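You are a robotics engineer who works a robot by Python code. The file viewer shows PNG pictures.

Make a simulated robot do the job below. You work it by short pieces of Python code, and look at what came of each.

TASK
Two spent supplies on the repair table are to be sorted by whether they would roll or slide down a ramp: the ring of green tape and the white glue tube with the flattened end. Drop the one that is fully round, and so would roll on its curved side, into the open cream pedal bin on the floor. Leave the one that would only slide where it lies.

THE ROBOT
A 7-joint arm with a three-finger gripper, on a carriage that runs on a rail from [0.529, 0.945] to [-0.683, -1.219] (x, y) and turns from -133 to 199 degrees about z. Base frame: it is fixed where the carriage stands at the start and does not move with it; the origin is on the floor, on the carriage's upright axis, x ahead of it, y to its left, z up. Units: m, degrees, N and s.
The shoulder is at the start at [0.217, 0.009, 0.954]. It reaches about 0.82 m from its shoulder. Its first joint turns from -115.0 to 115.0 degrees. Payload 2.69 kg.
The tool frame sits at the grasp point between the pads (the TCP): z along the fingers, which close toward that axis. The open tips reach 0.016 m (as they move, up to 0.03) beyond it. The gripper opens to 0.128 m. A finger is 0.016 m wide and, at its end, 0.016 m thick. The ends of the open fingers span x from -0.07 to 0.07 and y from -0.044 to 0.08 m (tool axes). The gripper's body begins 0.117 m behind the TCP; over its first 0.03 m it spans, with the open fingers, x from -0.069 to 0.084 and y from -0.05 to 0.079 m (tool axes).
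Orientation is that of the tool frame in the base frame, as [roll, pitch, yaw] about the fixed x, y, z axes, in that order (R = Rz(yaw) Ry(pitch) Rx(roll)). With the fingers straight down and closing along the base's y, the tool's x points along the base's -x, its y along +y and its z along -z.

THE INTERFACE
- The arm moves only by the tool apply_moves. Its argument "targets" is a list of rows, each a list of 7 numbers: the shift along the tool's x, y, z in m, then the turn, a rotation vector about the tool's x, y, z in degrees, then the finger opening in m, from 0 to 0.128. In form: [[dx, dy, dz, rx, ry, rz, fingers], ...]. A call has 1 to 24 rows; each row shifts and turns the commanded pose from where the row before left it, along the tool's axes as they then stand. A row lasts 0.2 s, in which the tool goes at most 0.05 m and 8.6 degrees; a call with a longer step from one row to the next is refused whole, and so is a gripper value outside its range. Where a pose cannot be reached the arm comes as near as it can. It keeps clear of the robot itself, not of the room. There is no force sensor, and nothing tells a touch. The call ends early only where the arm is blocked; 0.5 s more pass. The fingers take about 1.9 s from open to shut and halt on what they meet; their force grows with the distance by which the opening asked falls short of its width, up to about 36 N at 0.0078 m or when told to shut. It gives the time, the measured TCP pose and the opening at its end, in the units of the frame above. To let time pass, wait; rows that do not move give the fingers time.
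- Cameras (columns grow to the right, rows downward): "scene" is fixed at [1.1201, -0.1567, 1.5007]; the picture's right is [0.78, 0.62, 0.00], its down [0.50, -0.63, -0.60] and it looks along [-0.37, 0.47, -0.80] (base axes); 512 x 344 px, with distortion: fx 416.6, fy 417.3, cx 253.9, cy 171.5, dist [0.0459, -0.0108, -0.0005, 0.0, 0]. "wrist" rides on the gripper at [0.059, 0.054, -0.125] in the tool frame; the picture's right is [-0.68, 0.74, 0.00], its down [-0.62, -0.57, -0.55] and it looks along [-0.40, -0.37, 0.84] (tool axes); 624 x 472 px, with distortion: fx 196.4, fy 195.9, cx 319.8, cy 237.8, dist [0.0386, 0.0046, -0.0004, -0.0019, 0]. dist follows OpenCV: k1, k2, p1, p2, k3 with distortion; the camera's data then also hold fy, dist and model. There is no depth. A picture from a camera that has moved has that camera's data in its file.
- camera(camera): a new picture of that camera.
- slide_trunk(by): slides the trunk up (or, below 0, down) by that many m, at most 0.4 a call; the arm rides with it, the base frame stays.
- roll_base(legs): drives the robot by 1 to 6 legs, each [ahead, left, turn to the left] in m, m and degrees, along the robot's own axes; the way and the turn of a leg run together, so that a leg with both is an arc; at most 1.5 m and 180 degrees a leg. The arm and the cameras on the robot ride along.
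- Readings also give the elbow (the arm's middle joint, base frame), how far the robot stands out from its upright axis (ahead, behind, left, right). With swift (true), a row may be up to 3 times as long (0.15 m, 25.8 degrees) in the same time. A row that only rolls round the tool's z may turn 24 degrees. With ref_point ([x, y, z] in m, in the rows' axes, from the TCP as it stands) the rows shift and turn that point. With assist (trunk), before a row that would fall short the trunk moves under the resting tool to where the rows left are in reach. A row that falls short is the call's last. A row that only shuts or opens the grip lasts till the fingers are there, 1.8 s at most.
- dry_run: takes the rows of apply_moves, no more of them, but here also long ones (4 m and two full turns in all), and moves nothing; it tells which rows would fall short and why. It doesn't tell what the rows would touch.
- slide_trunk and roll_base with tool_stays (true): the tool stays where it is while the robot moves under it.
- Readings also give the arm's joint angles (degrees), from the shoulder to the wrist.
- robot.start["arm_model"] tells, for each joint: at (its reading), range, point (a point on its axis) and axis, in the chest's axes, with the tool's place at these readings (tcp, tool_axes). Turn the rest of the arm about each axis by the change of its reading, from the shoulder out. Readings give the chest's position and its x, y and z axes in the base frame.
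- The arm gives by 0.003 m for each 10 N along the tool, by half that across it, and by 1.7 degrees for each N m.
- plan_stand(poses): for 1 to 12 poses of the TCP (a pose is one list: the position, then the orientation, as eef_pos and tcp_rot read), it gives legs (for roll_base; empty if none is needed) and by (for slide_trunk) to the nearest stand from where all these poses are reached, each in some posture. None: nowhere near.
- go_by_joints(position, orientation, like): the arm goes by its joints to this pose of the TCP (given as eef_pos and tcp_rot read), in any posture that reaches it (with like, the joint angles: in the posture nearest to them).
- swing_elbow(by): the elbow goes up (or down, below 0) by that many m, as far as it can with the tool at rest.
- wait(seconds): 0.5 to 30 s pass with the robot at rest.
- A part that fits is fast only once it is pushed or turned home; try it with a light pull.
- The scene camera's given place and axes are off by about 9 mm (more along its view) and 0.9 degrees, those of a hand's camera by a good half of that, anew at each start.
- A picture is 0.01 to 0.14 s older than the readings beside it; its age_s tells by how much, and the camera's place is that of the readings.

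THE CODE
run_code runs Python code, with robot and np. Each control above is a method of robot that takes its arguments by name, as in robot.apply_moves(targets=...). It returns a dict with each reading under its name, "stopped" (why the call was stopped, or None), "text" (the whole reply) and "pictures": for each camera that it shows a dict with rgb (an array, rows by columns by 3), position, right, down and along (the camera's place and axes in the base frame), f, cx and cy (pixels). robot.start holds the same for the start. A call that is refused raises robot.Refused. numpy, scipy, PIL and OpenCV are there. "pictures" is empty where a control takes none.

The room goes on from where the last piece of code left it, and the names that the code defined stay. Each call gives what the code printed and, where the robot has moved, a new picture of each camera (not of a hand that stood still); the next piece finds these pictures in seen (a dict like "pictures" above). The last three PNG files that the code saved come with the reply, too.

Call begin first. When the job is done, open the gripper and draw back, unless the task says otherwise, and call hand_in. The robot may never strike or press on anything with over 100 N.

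Request:
begin()

```text
The code runs in /workdir/runs/start0.
clock: 0.0
eef_pos: [0.5894, 0.0549, 1.0512]
tcp_rot: [179.9, 0.0, 179.9]
opening: 0.128
joint angles: [-3.4, -3.4, 30.6, 35.4, -62.6, 151.0, -55.7]
elbow: [0.3925, 0.0288, 1.2022]
trunk travel left (down, up): [-0.591, 0.399]
robot x, y, heading: [0.003, -0.0002, 0.0]
stands out: [0.738, 0.892, 1.187, 1.462]
chest position: [0.0002, 0.0001, 0.9762]
chest axes: [[1.0, 0.0, 0.0], [0.0, 1.0, 0.0], [0.0, 0.0, 1.0]]
at 0 s; pictures: scene, wrist
```

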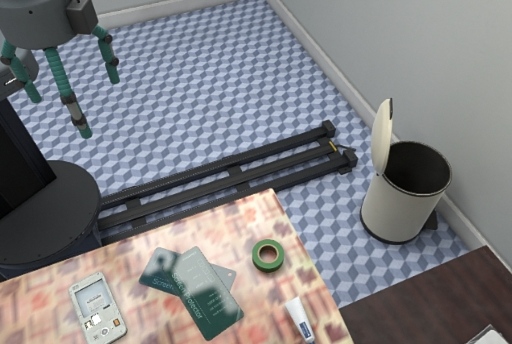

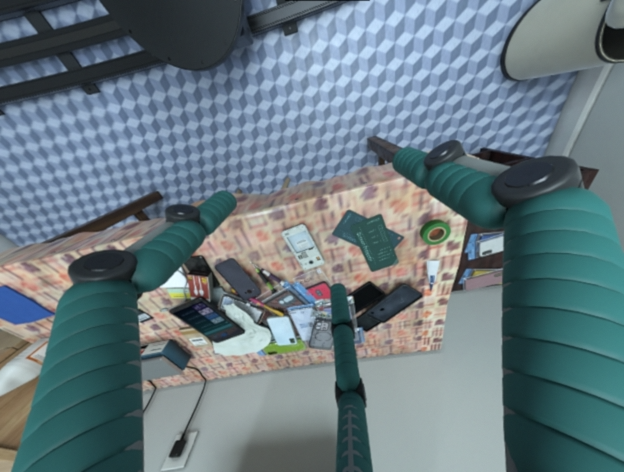

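```python
import cv2, json
from PIL import Image
s=robot.start
for k,v in s.items():
    if k!='pictures': print(k, v)
for c,p in s['pictures'].items():
    print(c,{k:v for k,v in p.items() if k!='rgb'})
def save(rgb,name,sc=2,crop=None):
    a=rgb
    if crop: a=a[crop[1]:crop[3],crop[0]:crop[2]]
    Image.fromarray(cv2.resize(np.ascontiguousarray(a),None,fx=sc,fy=sc,interpolation=cv2.INTER_CUBIC)).save(name)
save(s['pictures']['scene']['rgb'],'a.png',3)
save(s['pictures']['wrist']['rgb'],'b.png',2.5)
```

```text
stopped None
text clock: 0.0
eef_pos: [0.5894, 0.0549, 1.0512]
tcp_rot: [179.9, 0.0, 179.9]
opening: 0.128
joint angles: [-3.4, -3.4, 30.6, 35.4, -62.6, 151.0, -55.7]
elbow: [0.3925, 0.0288, 1.2022]
trunk travel left (down, up): [-0.591, 0.399]
robot x, y, heading: [0.003, -0.0002, 0.0]
stands out: [0.738, 0.892, 1.187, 1.462]
chest position: [0.0002, 0.0001, 0.9762]
chest axes: [[1.0, 0.0, 0.0], [0.0, 1.0, 0.0], [0.0, 0.0, 1.0]]
clock 0.0
eef_pos [0.5894, 0.0549, 1.0512]
tcp_rot [179.9, 0.0, 179.9]
opening 0.128
joint angles [-3.4, -3.4, 30.6, 35.4, -62.6, 151.0, -55.7]
elbow [0.3925, 0.0288, 1.2022]
trunk travel left (down, up) [-0.591, 0.399]
robot x, y, heading [0.003, -0.0002, 0.0]
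stands out [0.738, 0.892, 1.187, 1.462]
chest position [0.0002, 0.0001, 0.9762]
chest axes [[1.0, 0.0, 0.0], [0.0, 1.0, 0.0], [0.0, 0.0, 1.0]]
arm_model {'at': [-3.42, -3.44, 30.58, 35.41, -62.6, 151.01, -55.71], 'range': [[-112.0, 112.0], [-135.0, 135.0], [-18.0, 155.0], [2.0, 147.0], [-164.0, 164.0], [-164.0, 164.0], [-172.0, 172.0]], 'point': [[0.06, 0.0, -0.1], [0.2167, 0.0094, -0.02], [0.2167, 0.0094, 0.0], [0.3918, 0.0304, 0.2294], [0.4453, 0.0369, 0.2918], [0.589, 0.0541, 0.3563], [0.5891, 0.0542, 0.2863]], 'axis': [[0.0, 0.0, -1.0], [0.0, 0.0, -1.0], [-0.1194, 0.9928, 0.0], [-0.1194, 0.9928, 0.0], [0.9069, 0.1091, 0.4069], [0.7166, 0.4876, -0.4987], [0.0012, 0.0013, -1.0]], 'slides': [False, False, False, False, False, False, False], 'tcp': [0.5893, 0.0545, 0.0763], 'tool_axes': [[-1.0, 0.0013, -0.0012], [0.0013, 1.0, 0.0013], [0.0012, 0.0013, -1.0]]}
scene {'position': array([ 1.1201, -0.1567,  1.5007]), 'right': array([0.7843, 0.6204, 0.    ]), 'down': array([ 0.4968, -0.628 , -0.5989]), 'along': array([-0.3716,  0.4697, -0.8008]), 'f': 416.6, 'cx': 253.9, 'cy': 171.5, 'fy': 417.3, 'dist': array([ 0.0459, -0.0108, -0.0005,  0.    ,  0.    ]), 'model': 'radial', 'age_s': 0.103}
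wrist {'position': array([0.5297, 0.11  , 1.1753]), 'right': array([6.779e-01, 7.351e-01, 6.000e-04]), 'down': array([ 0.6146, -0.5673,  0.5481]), 'along': array([ 0.4033, -0.3712, -0.8364]), 'f': 196.4, 'cx': 319.8, 'cy': 237.8, 'fy': 195.9, 'dist': array([ 0.0386,  0.0046, -0.0004, -0.0019,  0.    ]), 'model': 'radial', 'age_s': 0.021}
at 0 s; pictures: a.png, b.png
```

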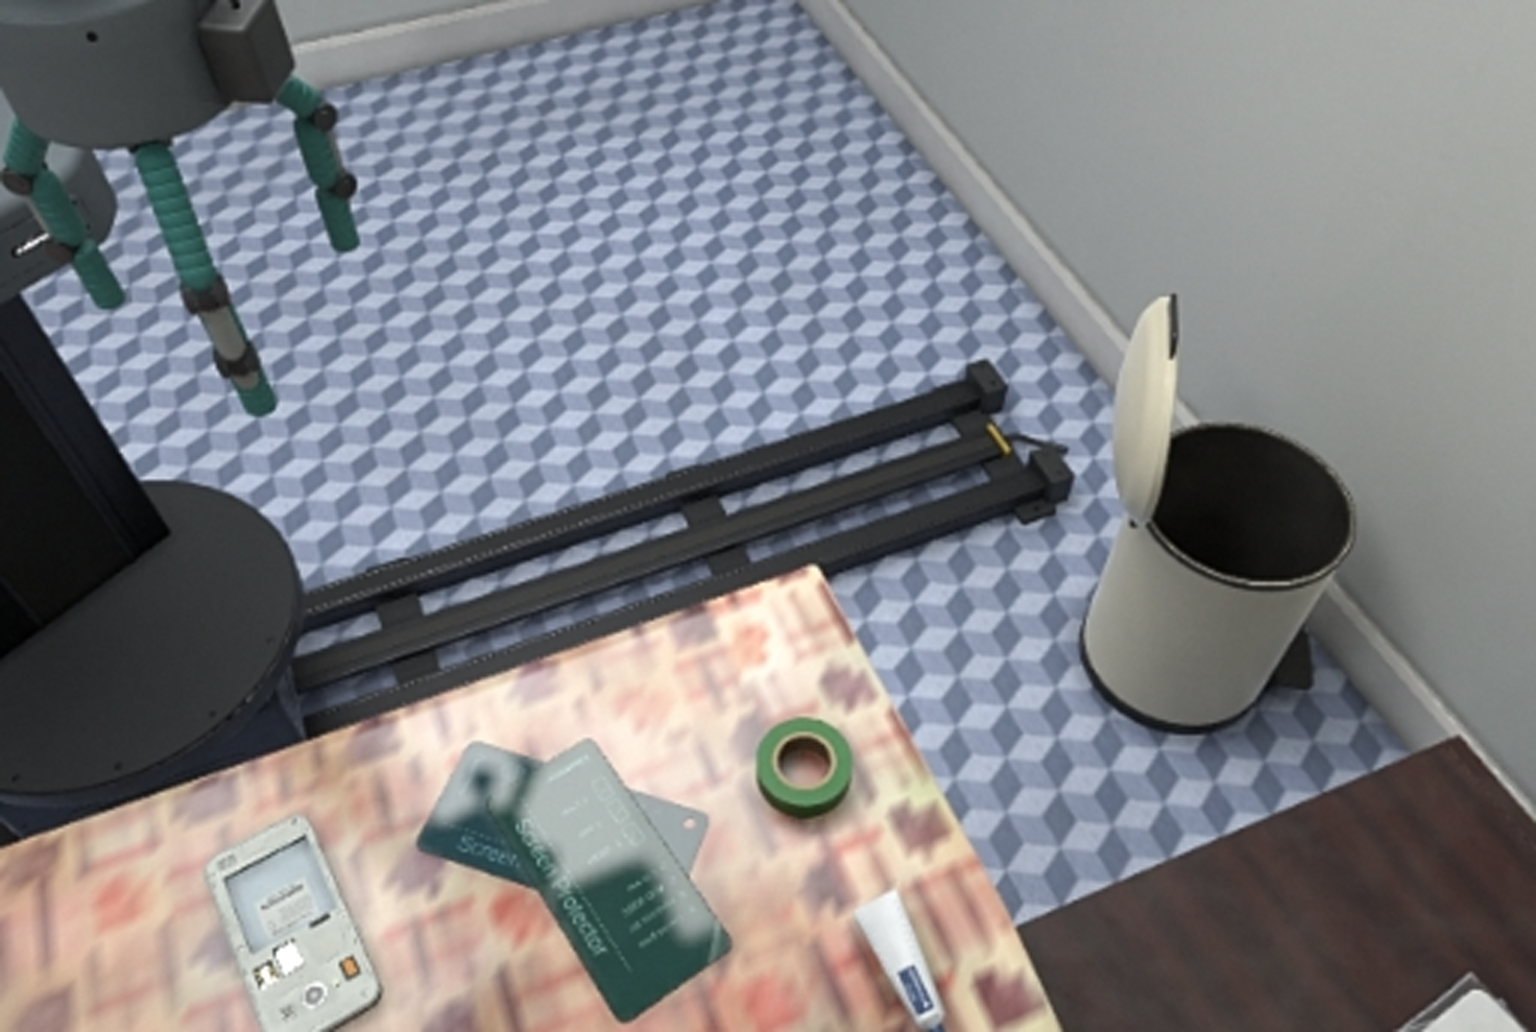

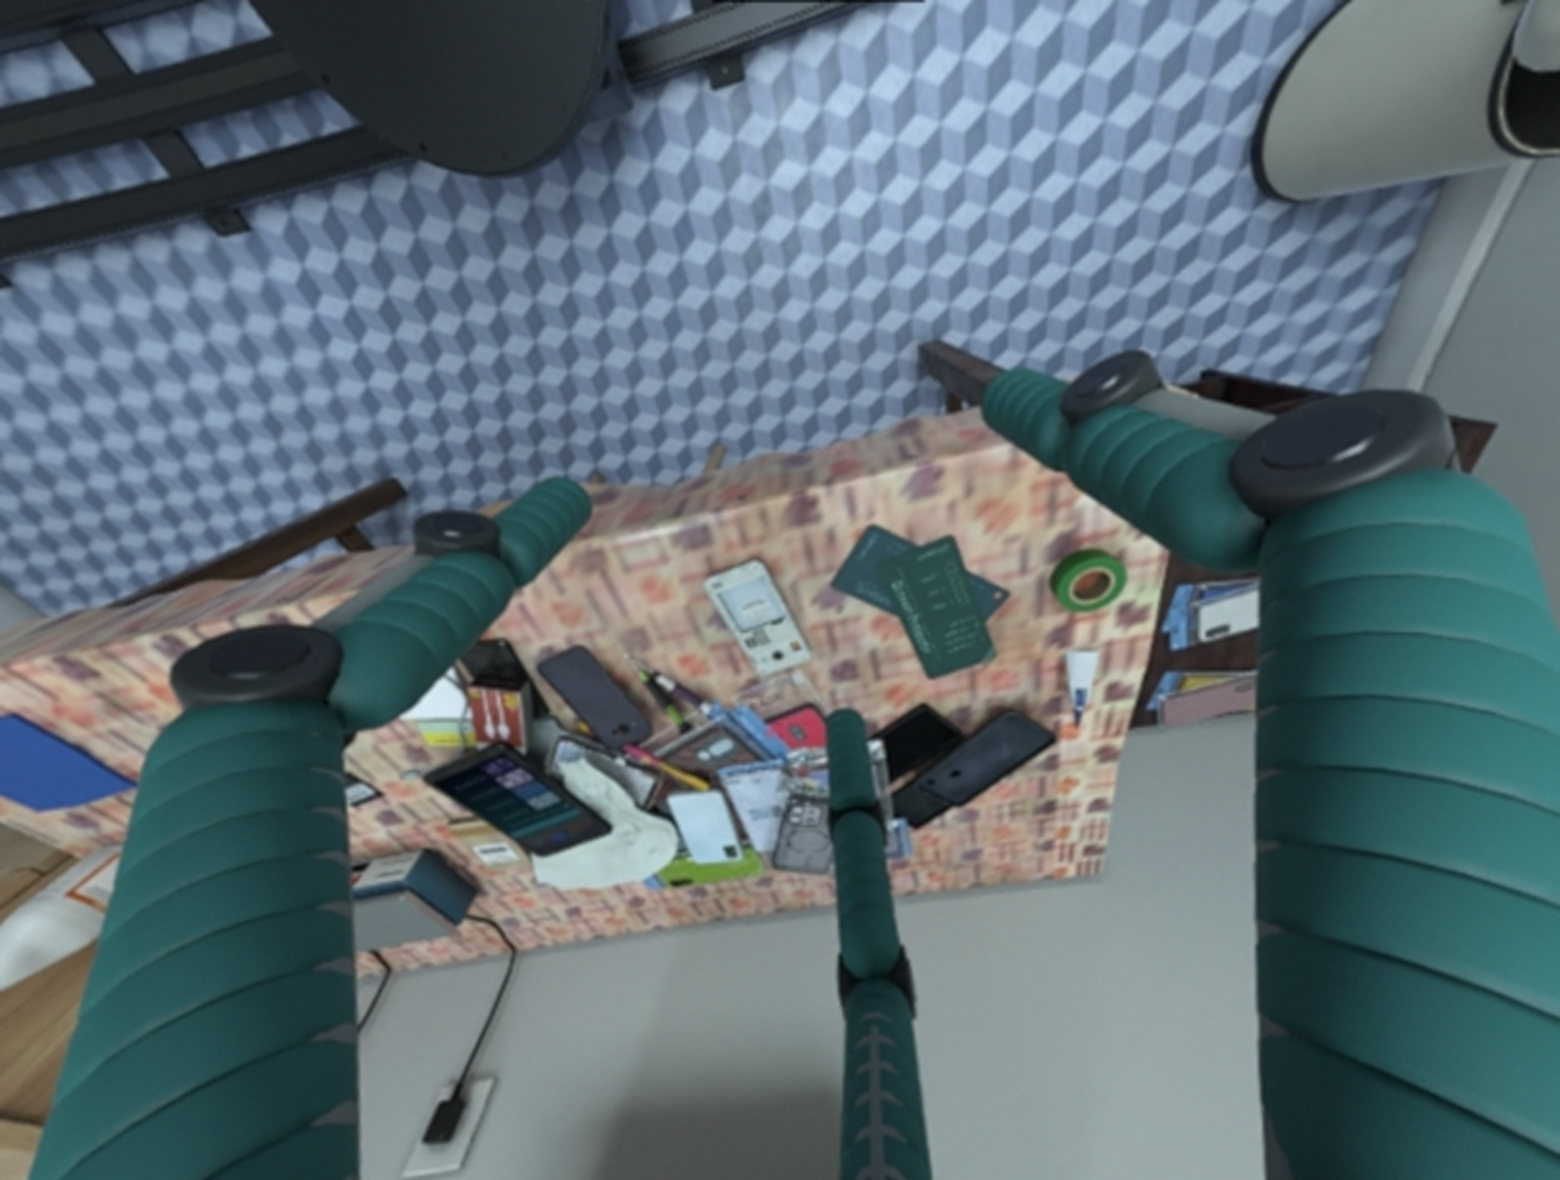

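```python
from scipy.spatial.transform import Rotation as Rot
def K(p): return np.array([[p['f'],0,p['cx']],[0,p['fy'],p['cy']],[0,0,1.]])
def Rc(p): return np.stack([p['right'],p['down'],p['along']],1)
def ray(p,u,v):
    x=cv2.undistortPoints(np.array([[[u,v]]],float),K(p),np.array(p['dist'],float))[0,0]
    d=Rc(p)@np.array([x[0],x[1],1]); return np.array(p['position']),d/np.linalg.norm(d)
def onz(p,u,v,z):
    o,d=ray(p,u,v); return o+d*(z-o[2])/d[2]
def proj(p,X):
    X=np.atleast_2d(X).astype(float)
    Y=(X-p['position'])@Rc(p)
    return cv2.projectPoints(Y,np.zeros(3),np.zeros(3),K(p),np.array(p['dist'],float))[0][:,0]
def tri(*rays):
    A=np.zeros((3,3));b=np.zeros(3)
    for o,d in rays:
        M=np.eye(3)-np.outer(d,d);A+=M;b+=M@o
    X=np.linalg.solve(A,b)
    return X,[round(float(np.linalg.norm(np.cross(X-o,d))),4) for o,d in rays]
S0=s['pictures']['scene'];W0=s['pictures']['wrist']
def px(u,v,sc,crop=(0,0)): return ((u+.5)/sc-.5+crop[0],(v+.5)/sc-.5+crop[1])
for n,a,b in [('tape',(803,762),(1091,583)),('card corner',(625,1021),(931,678)),('card corner2',(416,842),(831,583)),('hole',(690,824),(997,594)),('tube l',(853,909),(1066,652)),('tube r',(895,890),(1098,651)),('phone orange',(349,967),(795,647)),('phone cam',(315,993),(777,656))]:
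    print(n,tri(ray(S0,*px(*a,3)),ray(W0,*px(*b,2.5))))
print('table corner',onz(S0,*px(818,565,3),0.75))
for a in [(1082,640),(1100,695),(1180,730),(1250,705)]: print('bin base',onz(S0,*px(*a,3),0))
for a in [(1253,150),(1270,195),(1290,60),(1350,5)]: print('bin base w',onz(W0,*px(*a,2.5),0))
for z in (.3,.35,.4,.45):
    print(z,[onz(S0,*px(*a,3),z).round(3) for a in [(1146,510),(1355,510),(1240,423),(1270,588),(1250,505)]])
```

```text
tape (array([0.9182479 , 0.1439644 , 0.75354417]), [0.0027, 0.0027])
card corner (array([ 0.93133059, -0.0478798 ,  0.74080491]), [0.0008, 0.0008])
card corner2 (array([ 0.75247001, -0.04931523,  0.73639306]), [0.0014, 0.0014])
hole (array([0.88225403, 0.06931973, 0.73576492]), [0.0006, 0.0006])
tube l (array([0.99771463, 0.08666731, 0.74337075]), [0.0001, 0.0001])
tube r (array([1.01229713, 0.11178043, 0.7493762 ]), [0.0014, 0.0014])
phone orange (array([ 0.7837785 , -0.12804507,  0.74813754]), [0.0029, 0.0029])
phone cam (array([ 0.77945824, -0.15047663,  0.74889714]), [0.0039, 0.0039])
table corner [0.83123066 0.27335291 0.75      ]
bin base [0.90618295 0.82972497 0.        ]
bin base [0.96804571 0.76901444 0.        ]
bin base [1.07581222 0.78843618 0.        ]
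bin base [ 1.13126771e+00  8.79994640e-01 -2.22044605e-16]
bin base w [0.95141048 0.78750465 0.        ]
bin base w [1.03728989 0.79247295 0.        ]
bin base w [0.87705911 0.85354813 0.        ]
bin base w [0.87660024 0.92542861 0.        ]
0.3 [array([0.918, 0.839, 0.3  ]), array([1.112, 0.992, 0.3  ]), array([0.945, 1.035, 0.3  ]), array([1.081, 0.826, 0.3  ]), array([1.012, 0.922, 0.3  ])]
0.35 [array([0.927, 0.797, 0.35 ]), array([1.112, 0.944, 0.35 ]), array([0.952, 0.985, 0.35 ]), array([1.083, 0.785, 0.35 ]), array([1.016, 0.877, 0.35 ])]
0.4 [array([0.935, 0.756, 0.4  ]), array([1.112, 0.896, 0.4  ]), array([0.959, 0.936, 0.4  ]), array([1.085, 0.744, 0.4  ]), array([1.021, 0.832, 0.4  ])]
0.45 [array([0.943, 0.715, 0.45 ]), array([1.113, 0.848, 0.45 ]), array([0.967, 0.886, 0.45 ]), array([1.086, 0.703, 0.45 ]), array([1.025, 0.787, 0.45 ])]
at 0 s; pictures: none, as the robot has not moved
```

```python
def show(r): print(r['text'])
for P in ([[0.918,0.144,0.90,180,0,180],[0.918,0.144,0.755,180,0,180]],[[1.02,0.88,0.45,180,0,180],[1.02,0.88,0.85,180,0,180]],[[0.918,0.144,0.90,180,0,180],[0.918,0.144,0.755,180,0,180],[1.02,0.88,0.45,180,0,180],[1.02,0.88,0.85,180,0,180]]):
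    try: show(robot.plan_stand(poses=P))
    except Exception as e: print(e)
```

```text
legs: None
by: None
legs: [[0.4401, 0.7853, 0.0]]
by: 0.0
legs: None
by: None
at 0 s; pictures: scene, wrist
```

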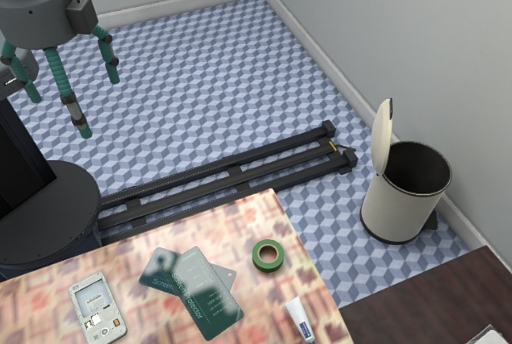

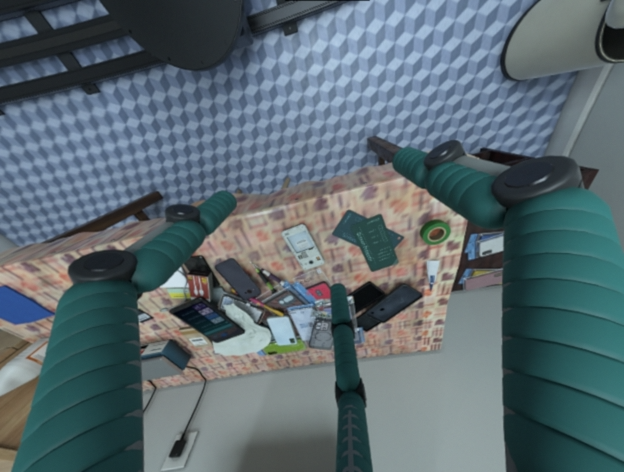

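```python
u=np.array([1.212,2.164,0]);u/=np.linalg.norm(u); n=np.array([u[1],-u[0],0])
print(u,n,np.degrees(np.arctan2(n[1],n[0])))
def Rt(yaw,tilt,az=-29.25):
    R=Rot.from_euler('xyz',[180,0,yaw],degrees=True)
    ax=np.array([np.sin(np.radians(az)),-np.cos(np.radians(az)),0])
    return Rot.from_rotvec(ax*np.radians(tilt))*R
def eul(R): return R.as_euler('xyz',degrees=True).tolist()
print(Rt(180,10).apply([0,0,1]))
for tilt in (0,2,4,6,10):
    for yaw in (150,90,210):
        P=[[0.918,0.144,z]+eul(Rt(yaw,tilt)) for z in (0.755,0.80)]
        r=robot.plan_stand(poses=P); print(tilt,yaw,r['legs'],r['by'])
```

```text
[0.48865248 0.87247851 0.        ] [ 0.87247851 -0.48865248  0.        ] -29.25205117920204
[ 0.15150734 -0.08484819 -0.98480775]
0 150 [[0.2647, 0.4724, 0.0], [0.0, 0.0, -30.0]] 0.1
0 90 [[0.2647, 0.4724, 0.0], [0.0, 0.0, -30.0]] 0.1
0 210 [[0.2647, 0.4724, 0.0], [0.0, 0.0, -30.0]] 0.1
2 150 [[0.2327, 0.4153, 0.0], [0.0, 0.0, -15.0]] 0.1
2 90 [[0.2327, 0.4153, 0.0], [0.0, 0.0, -15.0]] 0.1
2 210 [[0.2327, 0.4153, 0.0], [0.0, 0.0, -15.0]] 0.1
4 150 [[0.2327, 0.4153, 0.0], [0.0, 0.0, -15.0]] 0.1
4 90 [[0.2327, 0.4153, 0.0], [0.0, 0.0, -15.0]] 0.1
4 210 [[0.2327, 0.4153, 0.0], [0.0, 0.0, -15.0]] 0.1
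6 150 [[0.2327, 0.4153, 0.0], [0.0, 0.0, -15.0]] 0.1
6 90 [[0.2327, 0.4153, 0.0], [0.0, 0.0, -15.0]] 0.1
6 210 [[0.2327, 0.4153, 0.0], [0.0, 0.0, -15.0]] 0.1
10 150 [[0.2327, 0.4153, 0.0], [0.0, 0.0, -15.0]] 0.1
10 90 [[0.2327, 0.4153, 0.0], [0.0, 0.0, -15.0]] 0.1
10 210 [[0.2327, 0.4153, 0.0], [0.0, 0.0, -15.0]] 0.1
at 0 s; pictures: scene, wrist
```

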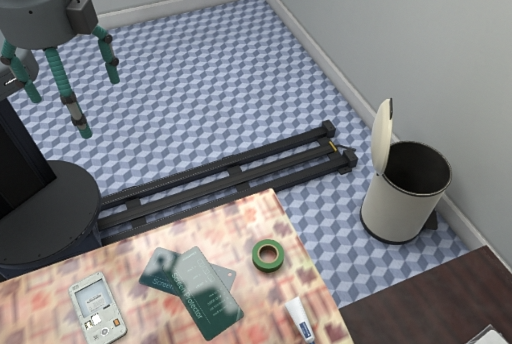

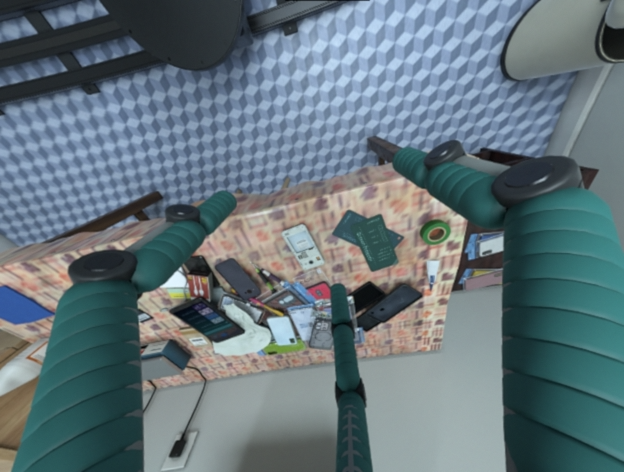

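```python
r=robot.slide_trunk(by=0.1); show(r)
r=robot.roll_base(legs=[[0,0,-29.25]]); show(r)
r=robot.roll_base(legs=[[0,0.56,0]]); show(r)
```

```text
clock: 1.7
eef_pos: [0.5898, 0.0558, 1.1496]
tcp_rot: [179.9, -0.1, 179.9]
opening: 0.128
joint angles: [-3.3, -3.7, 30.5, 35.7, -62.1, 150.5, -55.1]
elbow: [0.3928, 0.031, 1.3026]
trunk travel left (down, up): [-0.691, 0.299]
robot x, y, heading: [0.003, -0.0002, 0.0]
stands out: [0.738, 0.892, 1.187, 1.462]
chest position: [-0.0002, -0.0007, 1.0745]
chest axes: [[1.0, 0.0, -0.0003], [0.0, 1.0, -0.0001], [0.0003, 0.0001, 1.0]]
clock: 3.4
eef_pos: [0.5418, -0.2392, 1.1489]
tcp_rot: [179.6, 0.1, 150.9]
opening: 0.128
joint angles: [-3.2, -3.5, 30.6, 35.3, -62.4, 151.0, -55.7]
elbow: [0.357, -0.1619, 1.3027]
trunk travel left (down, up): [-0.691, 0.299]
robot x, y, heading: [0.002, -0.0012, -28.8]
stands out: [0.67, 0.218, 1.293, 1.608]
chest position: [-0.0008, -0.0007, 1.0739]
chest axes: [[0.8745, -0.4851, -0.0002], [0.4851, 0.8745, 0.0007], [-0.0002, -0.0007, 1.0]]
clock: 6.9
eef_pos: [0.8054, 0.2292, 1.1506]
tcp_rot: [179.7, 0.1, 149.9]
opening: 0.128
joint angles: [-3.2, -3.6, 30.6, 35.3, -62.4, 151.1, -55.8]
elbow: [0.6197, 0.3065, 1.3029]
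trunk travel left (down, up): [-0.691, 0.299]
robot x, y, heading: [0.2706, 0.4792, -30.0]
stands out: [0.67, 0.219, 0.747, 2.156]
chest position: [0.2677, 0.4773, 1.0746]
chest axes: [[0.8657, -0.5005, 0.0], [0.5005, 0.8657, -0.0004], [0.0002, 0.0003, 1.0]]
at 7 s; pictures: scene, wrist
```

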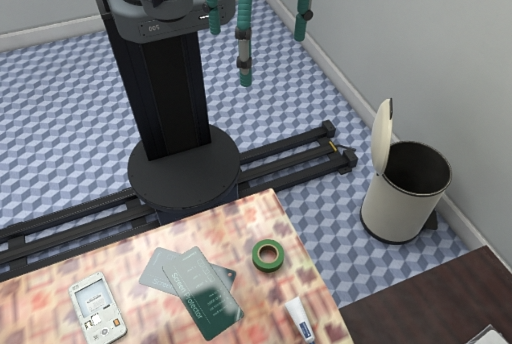

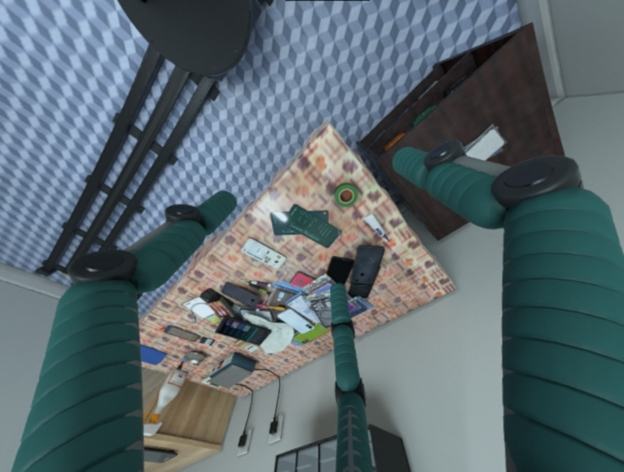

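```python
W1=seen['wrist'];S1=seen['scene']
last=r
def pose(r): return np.array(r['eef_pos']),Rot.from_euler('xyz',r['tcp_rot'],degrees=True)
cmd=list(pose(last))
def rows_to(p0,R0,p1,R1,g,step=0.02,rstep=5):
    p1=np.array(p1,float)
    rv=(R0.inv()*R1).as_rotvec()
    N=int(max(1,np.ceil(np.linalg.norm(p1-p0)/step),np.ceil(np.degrees(np.linalg.norm(rv))/rstep)))
    rows=[];R=R0
    for i in range(N):
        d=R.inv().apply((p1-p0)/N)
        rows.append(list(map(float,d))+list(map(float,np.degrees(rv)/N))+[g])
        R=R*Rot.from_rotvec(rv/N)
    return rows
def brief(r):
    print({k:r.get(k) for k in ('clock','eef_pos','tcp_rot','opening','joint angles','elbow','stopped')})
p0,R0=pose(last)
for tgt in ([0.918,0.144,0.86],[0.918,0.144,0.83],[0.90,0.154,0.86]):
    rows=rows_to(p0,R0,tgt,Rt(150,0),0.128,0.03)
    print(robot.dry_run(targets=rows)['text'])
save(W1['rgb'],'a.png',6,(290,130,420,260))
save(S1['rgb'],'b.png',8,(220,210,340,344))
```

```text
every row is in reach
every row is in reach
every row is in reach
at 7 s; pictures: scene, wrist, a.png, b.png
```

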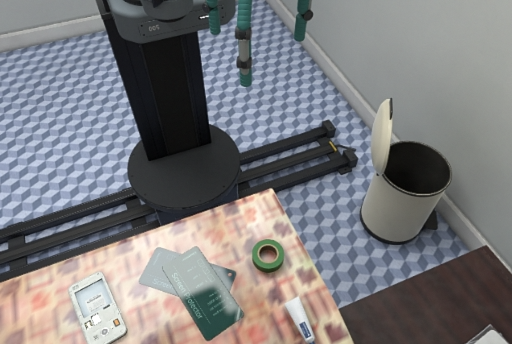

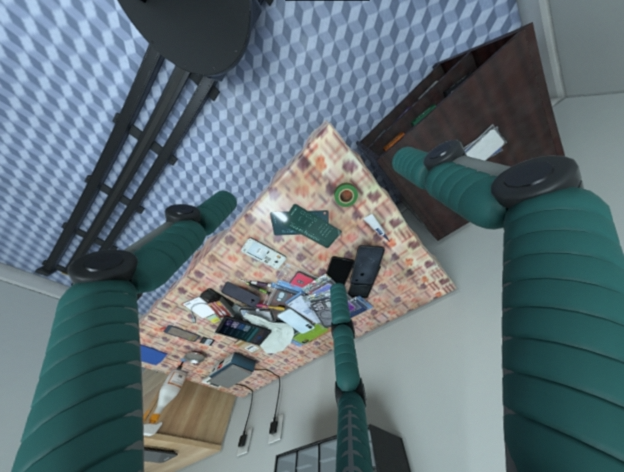

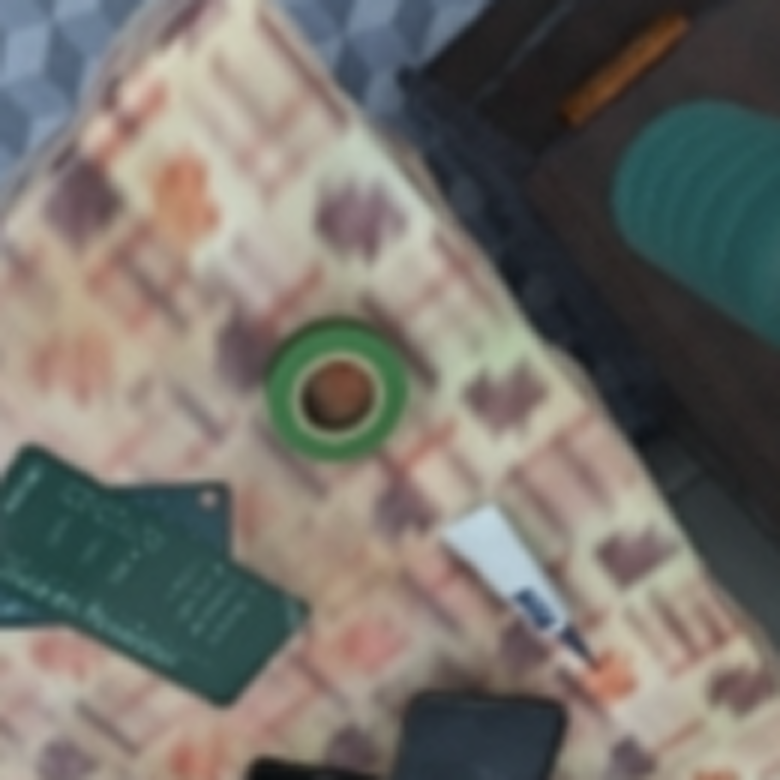

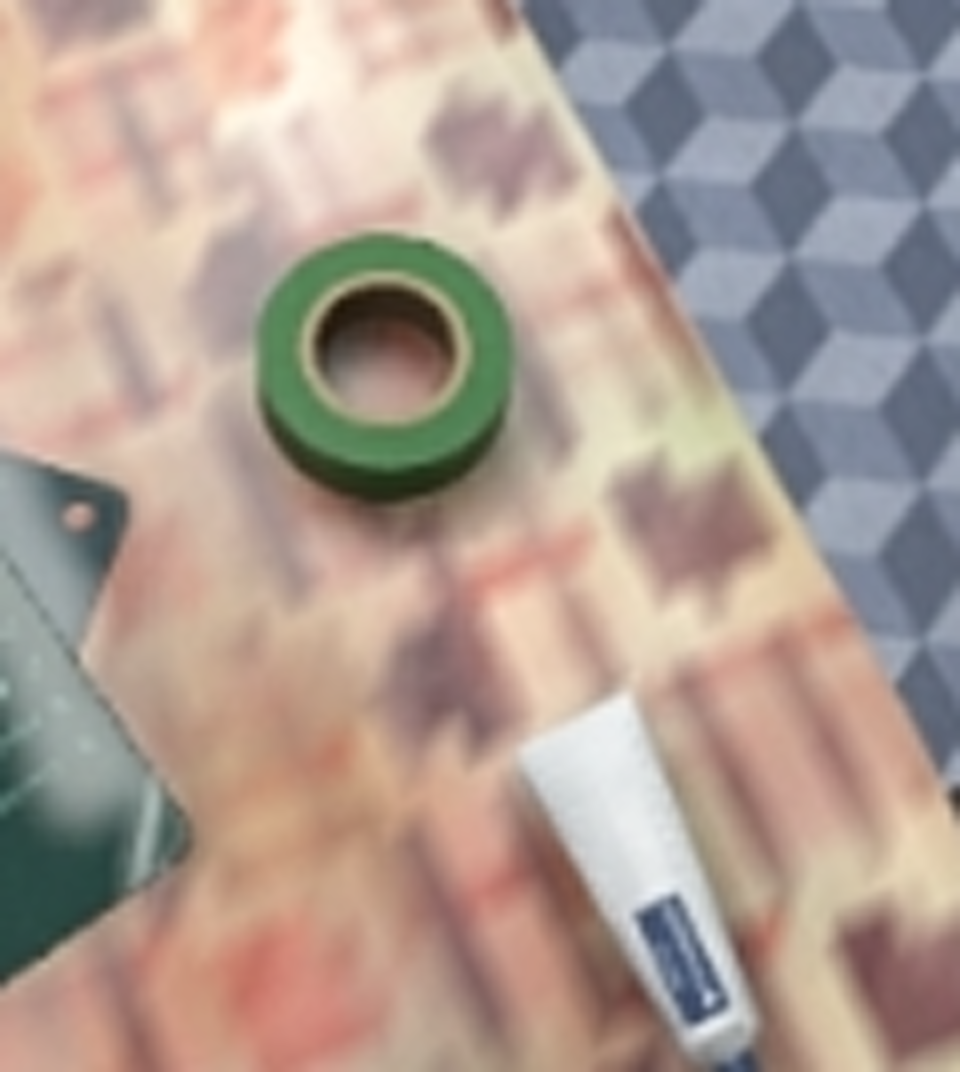

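```python
def go(p1,R1,g,step=0.02,rstep=5,dry=True,**kw):
    global last
    p0,R0=pose(last)
    rows=rows_to(p0,R0,p1,R1,g,step,rstep)
    assert len(rows)<=24,len(rows)
    if dry:
        t=robot.dry_run(targets=rows)['text']
        if 'every row is in reach' not in t:
            print('NOT MOVED:',t); return None
    last=robot.apply_moves(targets=rows,**kw); brief(last); return last
go([0.88,0.165,0.92],Rt(150,0),0.128,0.025)
W2=robot.camera(camera='wrist')['pictures']['wrist']
go([0.918,0.144,0.84],Rt(150,0),0.128,0.02)
W3=robot.camera(camera='wrist')['pictures']['wrist']
save(W2['rgb'],'a.png',2);save(W3['rgb'],'b.png',2)
```

```text
{'clock': 9.5, 'eef_pos': [0.8806, 0.1645, 0.9196], 'tcp_rot': [179.7, 0.0, 149.9], 'opening': 0.128, 'joint angles': [-1.6, -2.0, 48.5, 59.7, -24.5, 85.4, -21.0], 'elbow': [0.6714, 0.2683, 1.2386], 'stopped': None}
{'clock': 11.0, 'eef_pos': [0.9173, 0.1459, 0.8379], 'tcp_rot': [-179.8, -0.2, 149.9], 'opening': 0.128, 'joint angles': [-2.3, -1.3, 68.0, 38.0, -26.1, 88.4, -22.2], 'elbow': [0.7106, 0.2465, 1.1496], 'stopped': None}
at 11 s; pictures: scene, wrist, a.png, b.png
```

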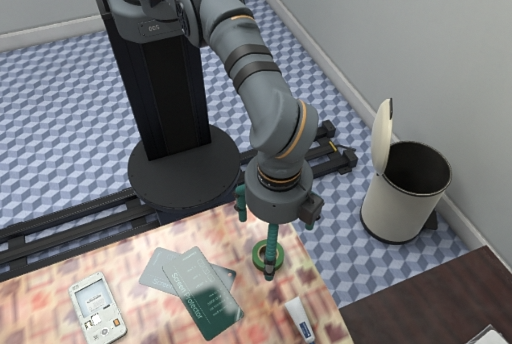

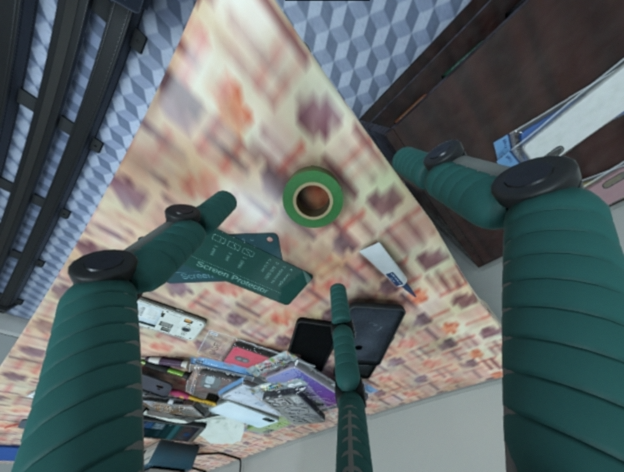

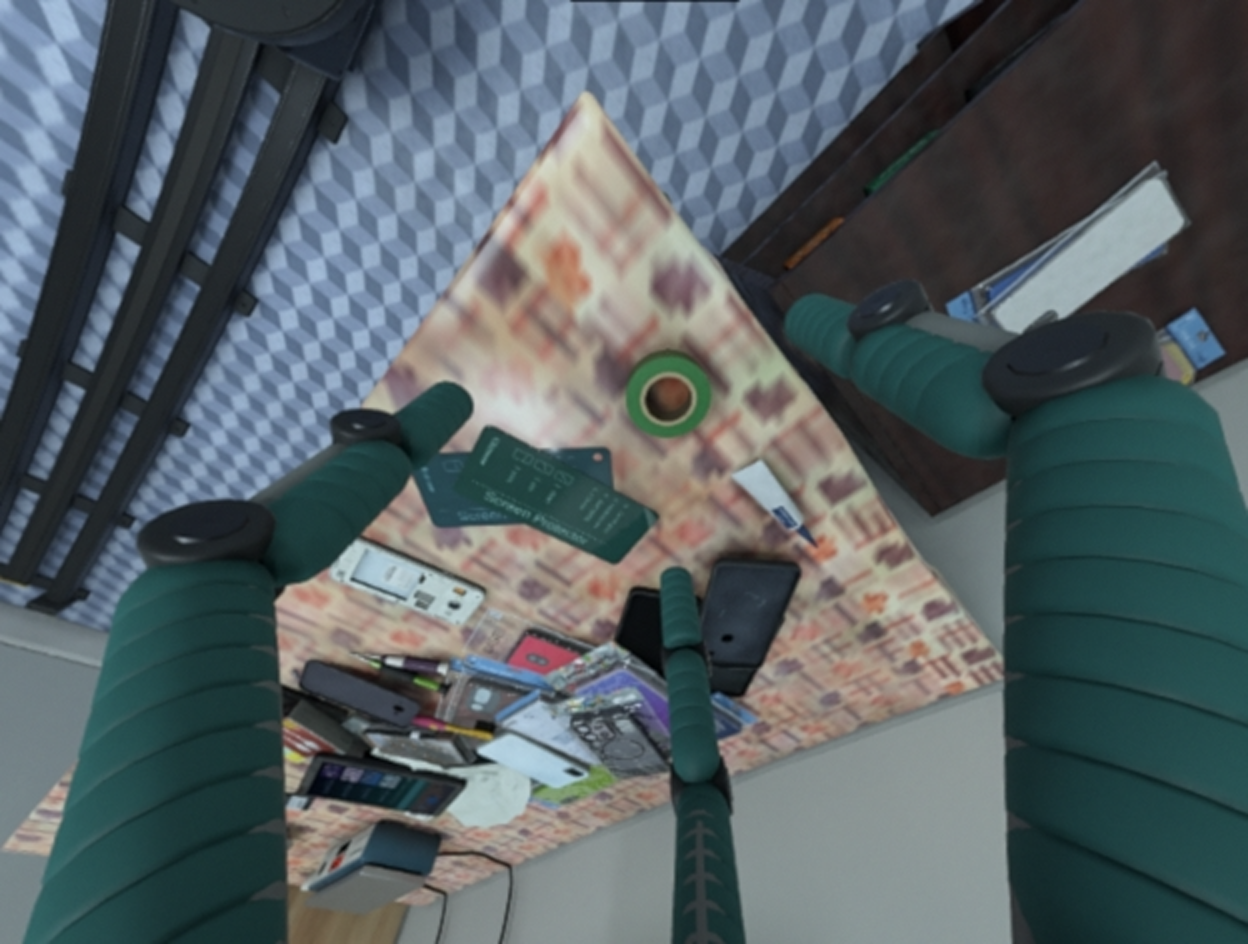

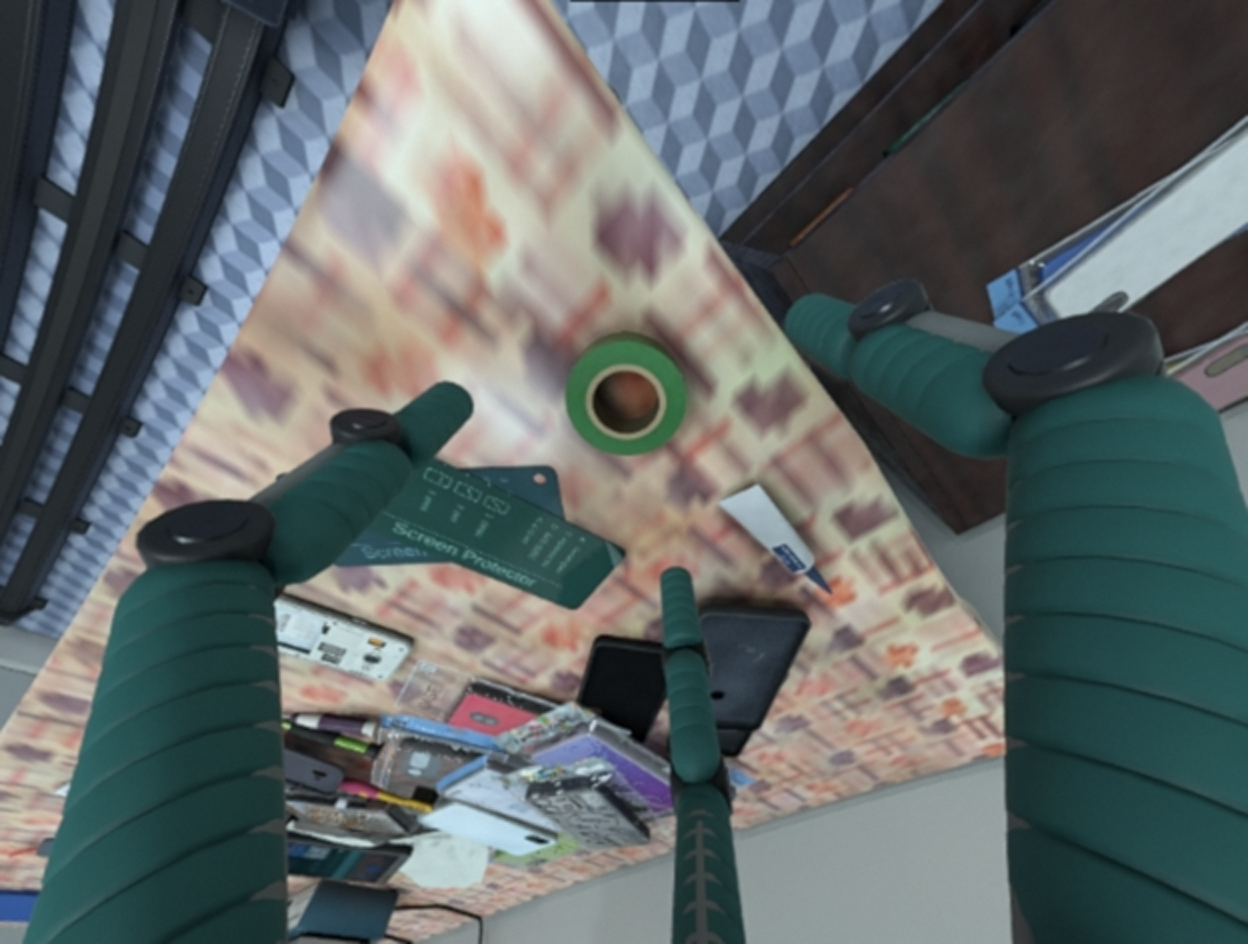

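```python
def ortho(p,z,c=(0.918,0.144),half=0.12,res=0.0005):
    xs=np.arange(-half,half,res)
    X,Y=np.meshgrid(c[0]+xs,c[1]-xs)
    uv=proj(p,np.stack([X.ravel(),Y.ravel(),np.full(X.size,z)],1)).reshape(X.shape+(2,)).astype(np.float32)
    return cv2.remap(p['rgb'],uv[...,0],uv[...,1],cv2.INTER_CUBIC)
Ws=[W0,W1,W2,W3]
ims=[ortho(w,0.738) for w in Ws+[S0,S1]]
Image.fromarray(np.vstack([np.hstack(ims[:3]),np.hstack(ims[3:])])).save('a.png')
ims=[ortho(w,0.755,half=0.06,res=0.00025) for w in Ws+[S0,S1]]
Image.fromarray(np.vstack([np.hstack(ims[:3]),np.hstack(ims[3:])])).save('b.png')
tp=[px(1091,583,2.5),px(338,395,6,(290,130)),px(668,399,2),px(626,402,2)]
print(tri(*[ray(w,*a) for w,a in zip(Ws,tp)]))
hp=[px(997,594,2.5),px(209,498,6,(290,130)),px(598,457,2),px(539,478,2)]
print(tri(*[ray(w,*a) for w,a in zip(Ws,hp)]))
```

```text
(array([0.90861221, 0.14279491, 0.76794347]), [0.0031, 0.0025, 0.0011, 0.0006])
(array([0.87156253, 0.06911733, 0.7519549 ]), [0.0027, 0.0021, 0.0014, 0.0002])
at 11 s; pictures: a.png, b.png
```

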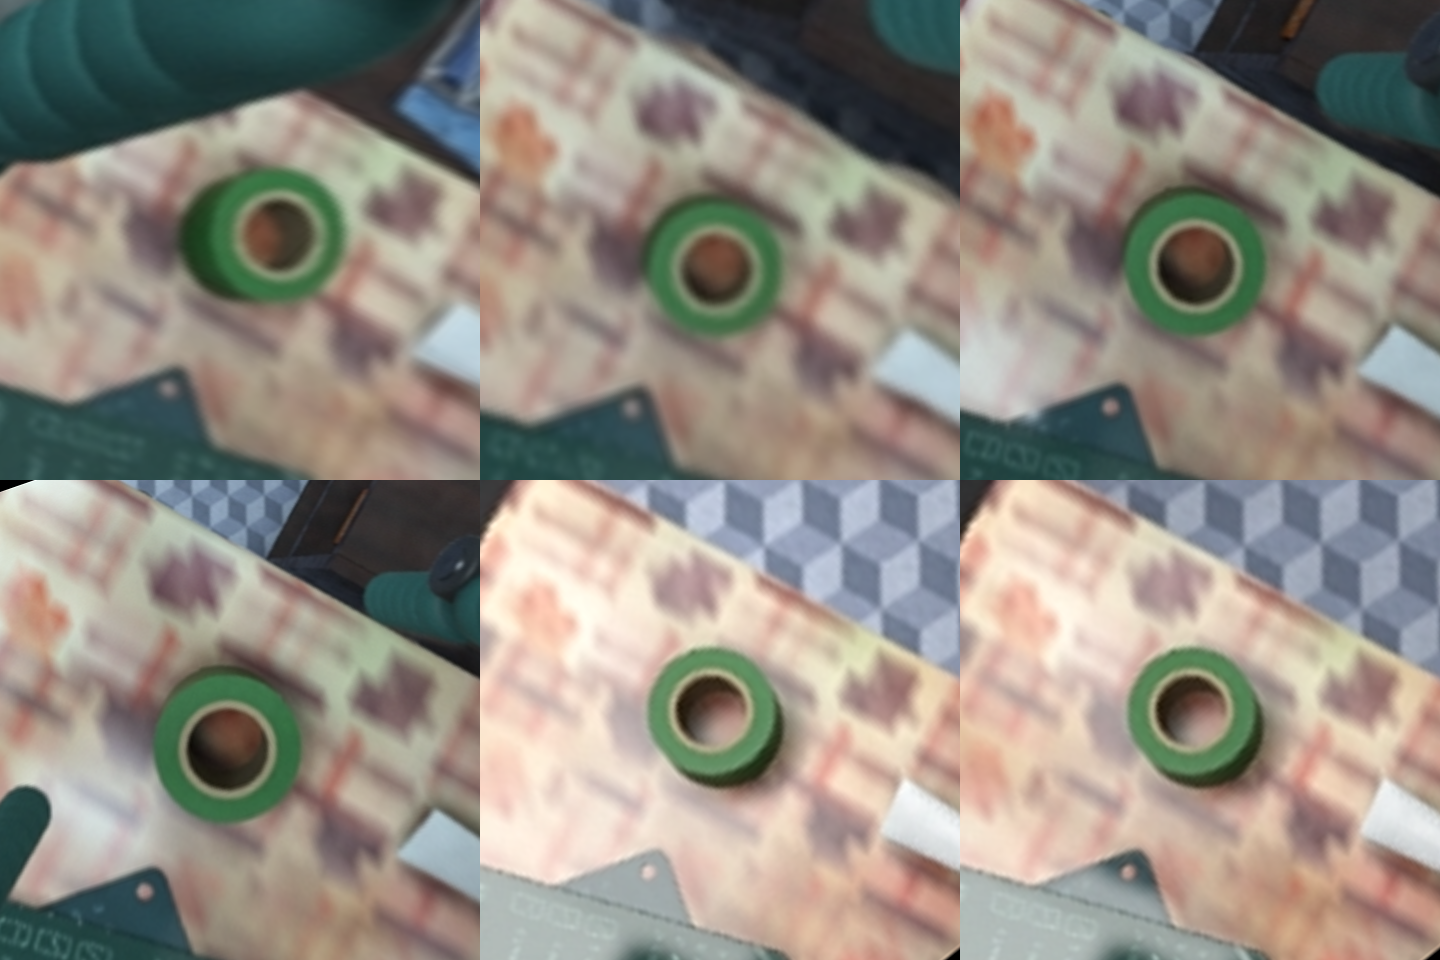

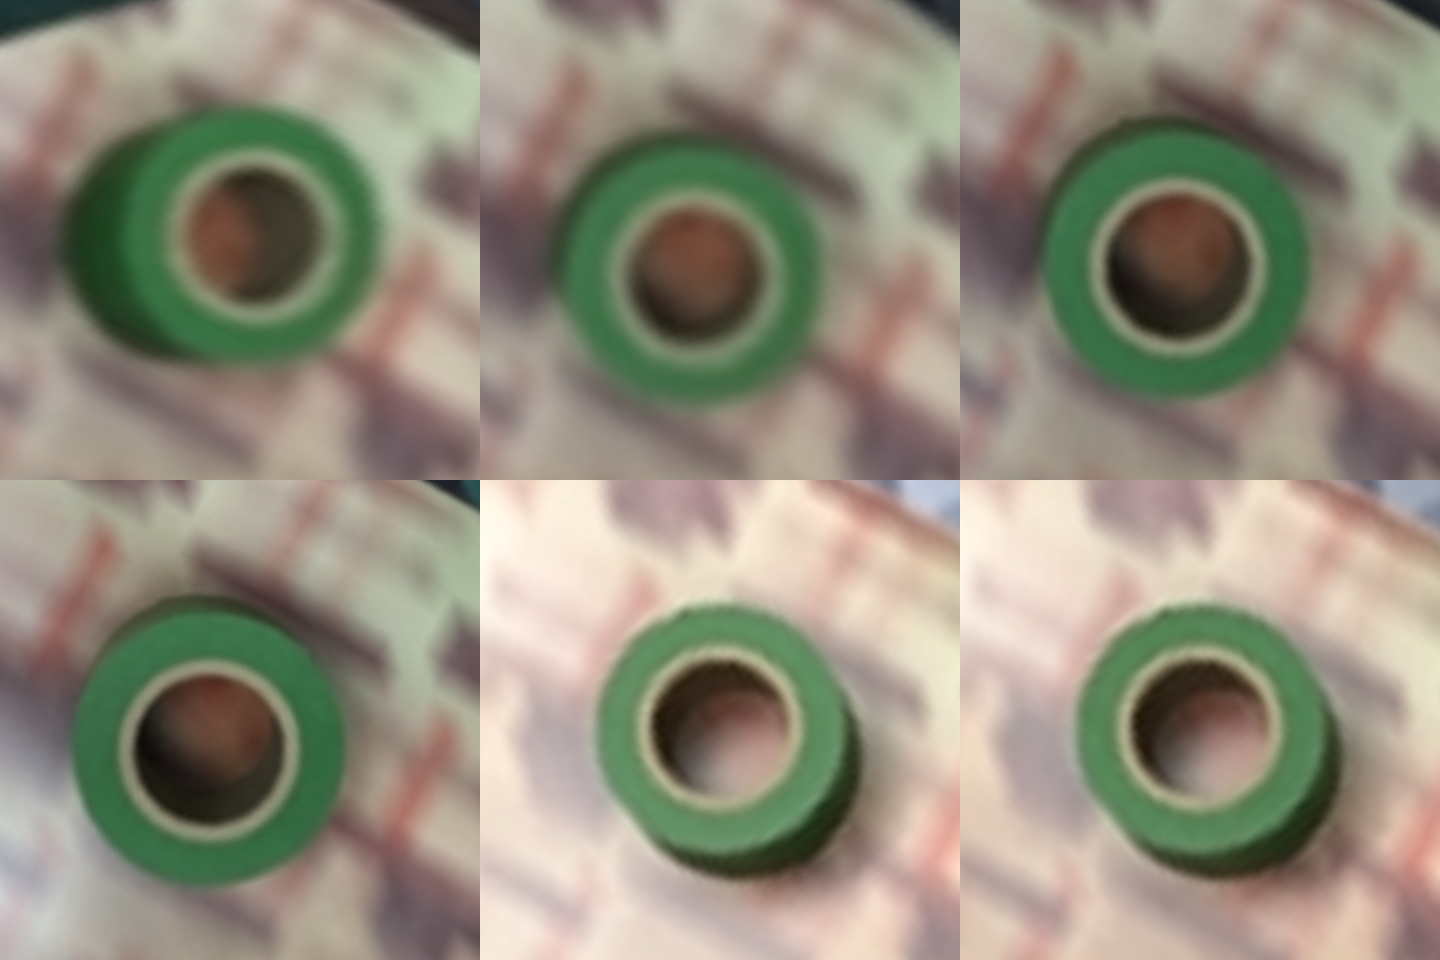

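```python
def wr(): 
    r=robot.camera(camera='wrist'); return r['pictures']['wrist']
for p,y in (([0.895,0.155,0.85],200),([0.85,0.08,0.85],170),([0.88,0.12,0.85],100),([0.91,0.143,0.83],150)):
    if go(p,Rt(y,0),0.128,0.02,7) is None: break
    robot.wait(seconds=0.5)
    Ws.append(wr())
ims=[ortho(w,0.745,half=0.2,res=0.001) for w in Ws]
Image.fromarray(np.vstack([np.hstack(ims[:4]),np.hstack(ims[4:])])).save('a.png')
```

```text
{'clock': 13.0, 'eef_pos': [0.8943, 0.1548, 0.8514], 'tcp_rot': [-179.7, 0.0, -159.8], 'opening': 0.128, 'joint angles': [4.2, -9.6, 57.8, 57.0, -21.7, 76.6, -66.5], 'elbow': [0.6845, 0.2521, 1.1983], 'stopped': None}
{'clock': 15.0, 'eef_pos': [0.8496, 0.0768, 0.8507], 'tcp_rot': [-179.9, 0.1, 170.0], 'opening': 0.128, 'joint angles': [7.1, -3.0, 58.1, 56.5, -21.7, 77.2, -45.9], 'elbow': [0.6604, 0.2058, 1.1951], 'stopped': None}
{'clock': 18.1, 'eef_pos': [0.8799, 0.122, 0.8499], 'tcp_rot': [-179.9, -0.4, 99.8], 'opening': 0.128, 'joint angles': [-4.3, 5.9, 59.4, 54.0, -22.2, 79.0, 26.0], 'elbow': [0.6858, 0.2395, 1.1896], 'stopped': None}
{'clock': 20.6, 'eef_pos': [0.9107, 0.1441, 0.8292], 'tcp_rot': [-179.7, -0.1, 150.5], 'opening': 0.128, 'joint angles': [-0.6, -3.1, 66.5, 43.6, -24.2, 83.0, -20.5], 'elbow': [0.7048, 0.2491, 1.156], 'stopped': None}
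at 21 s; pictures: scene, wrist, a.png
```

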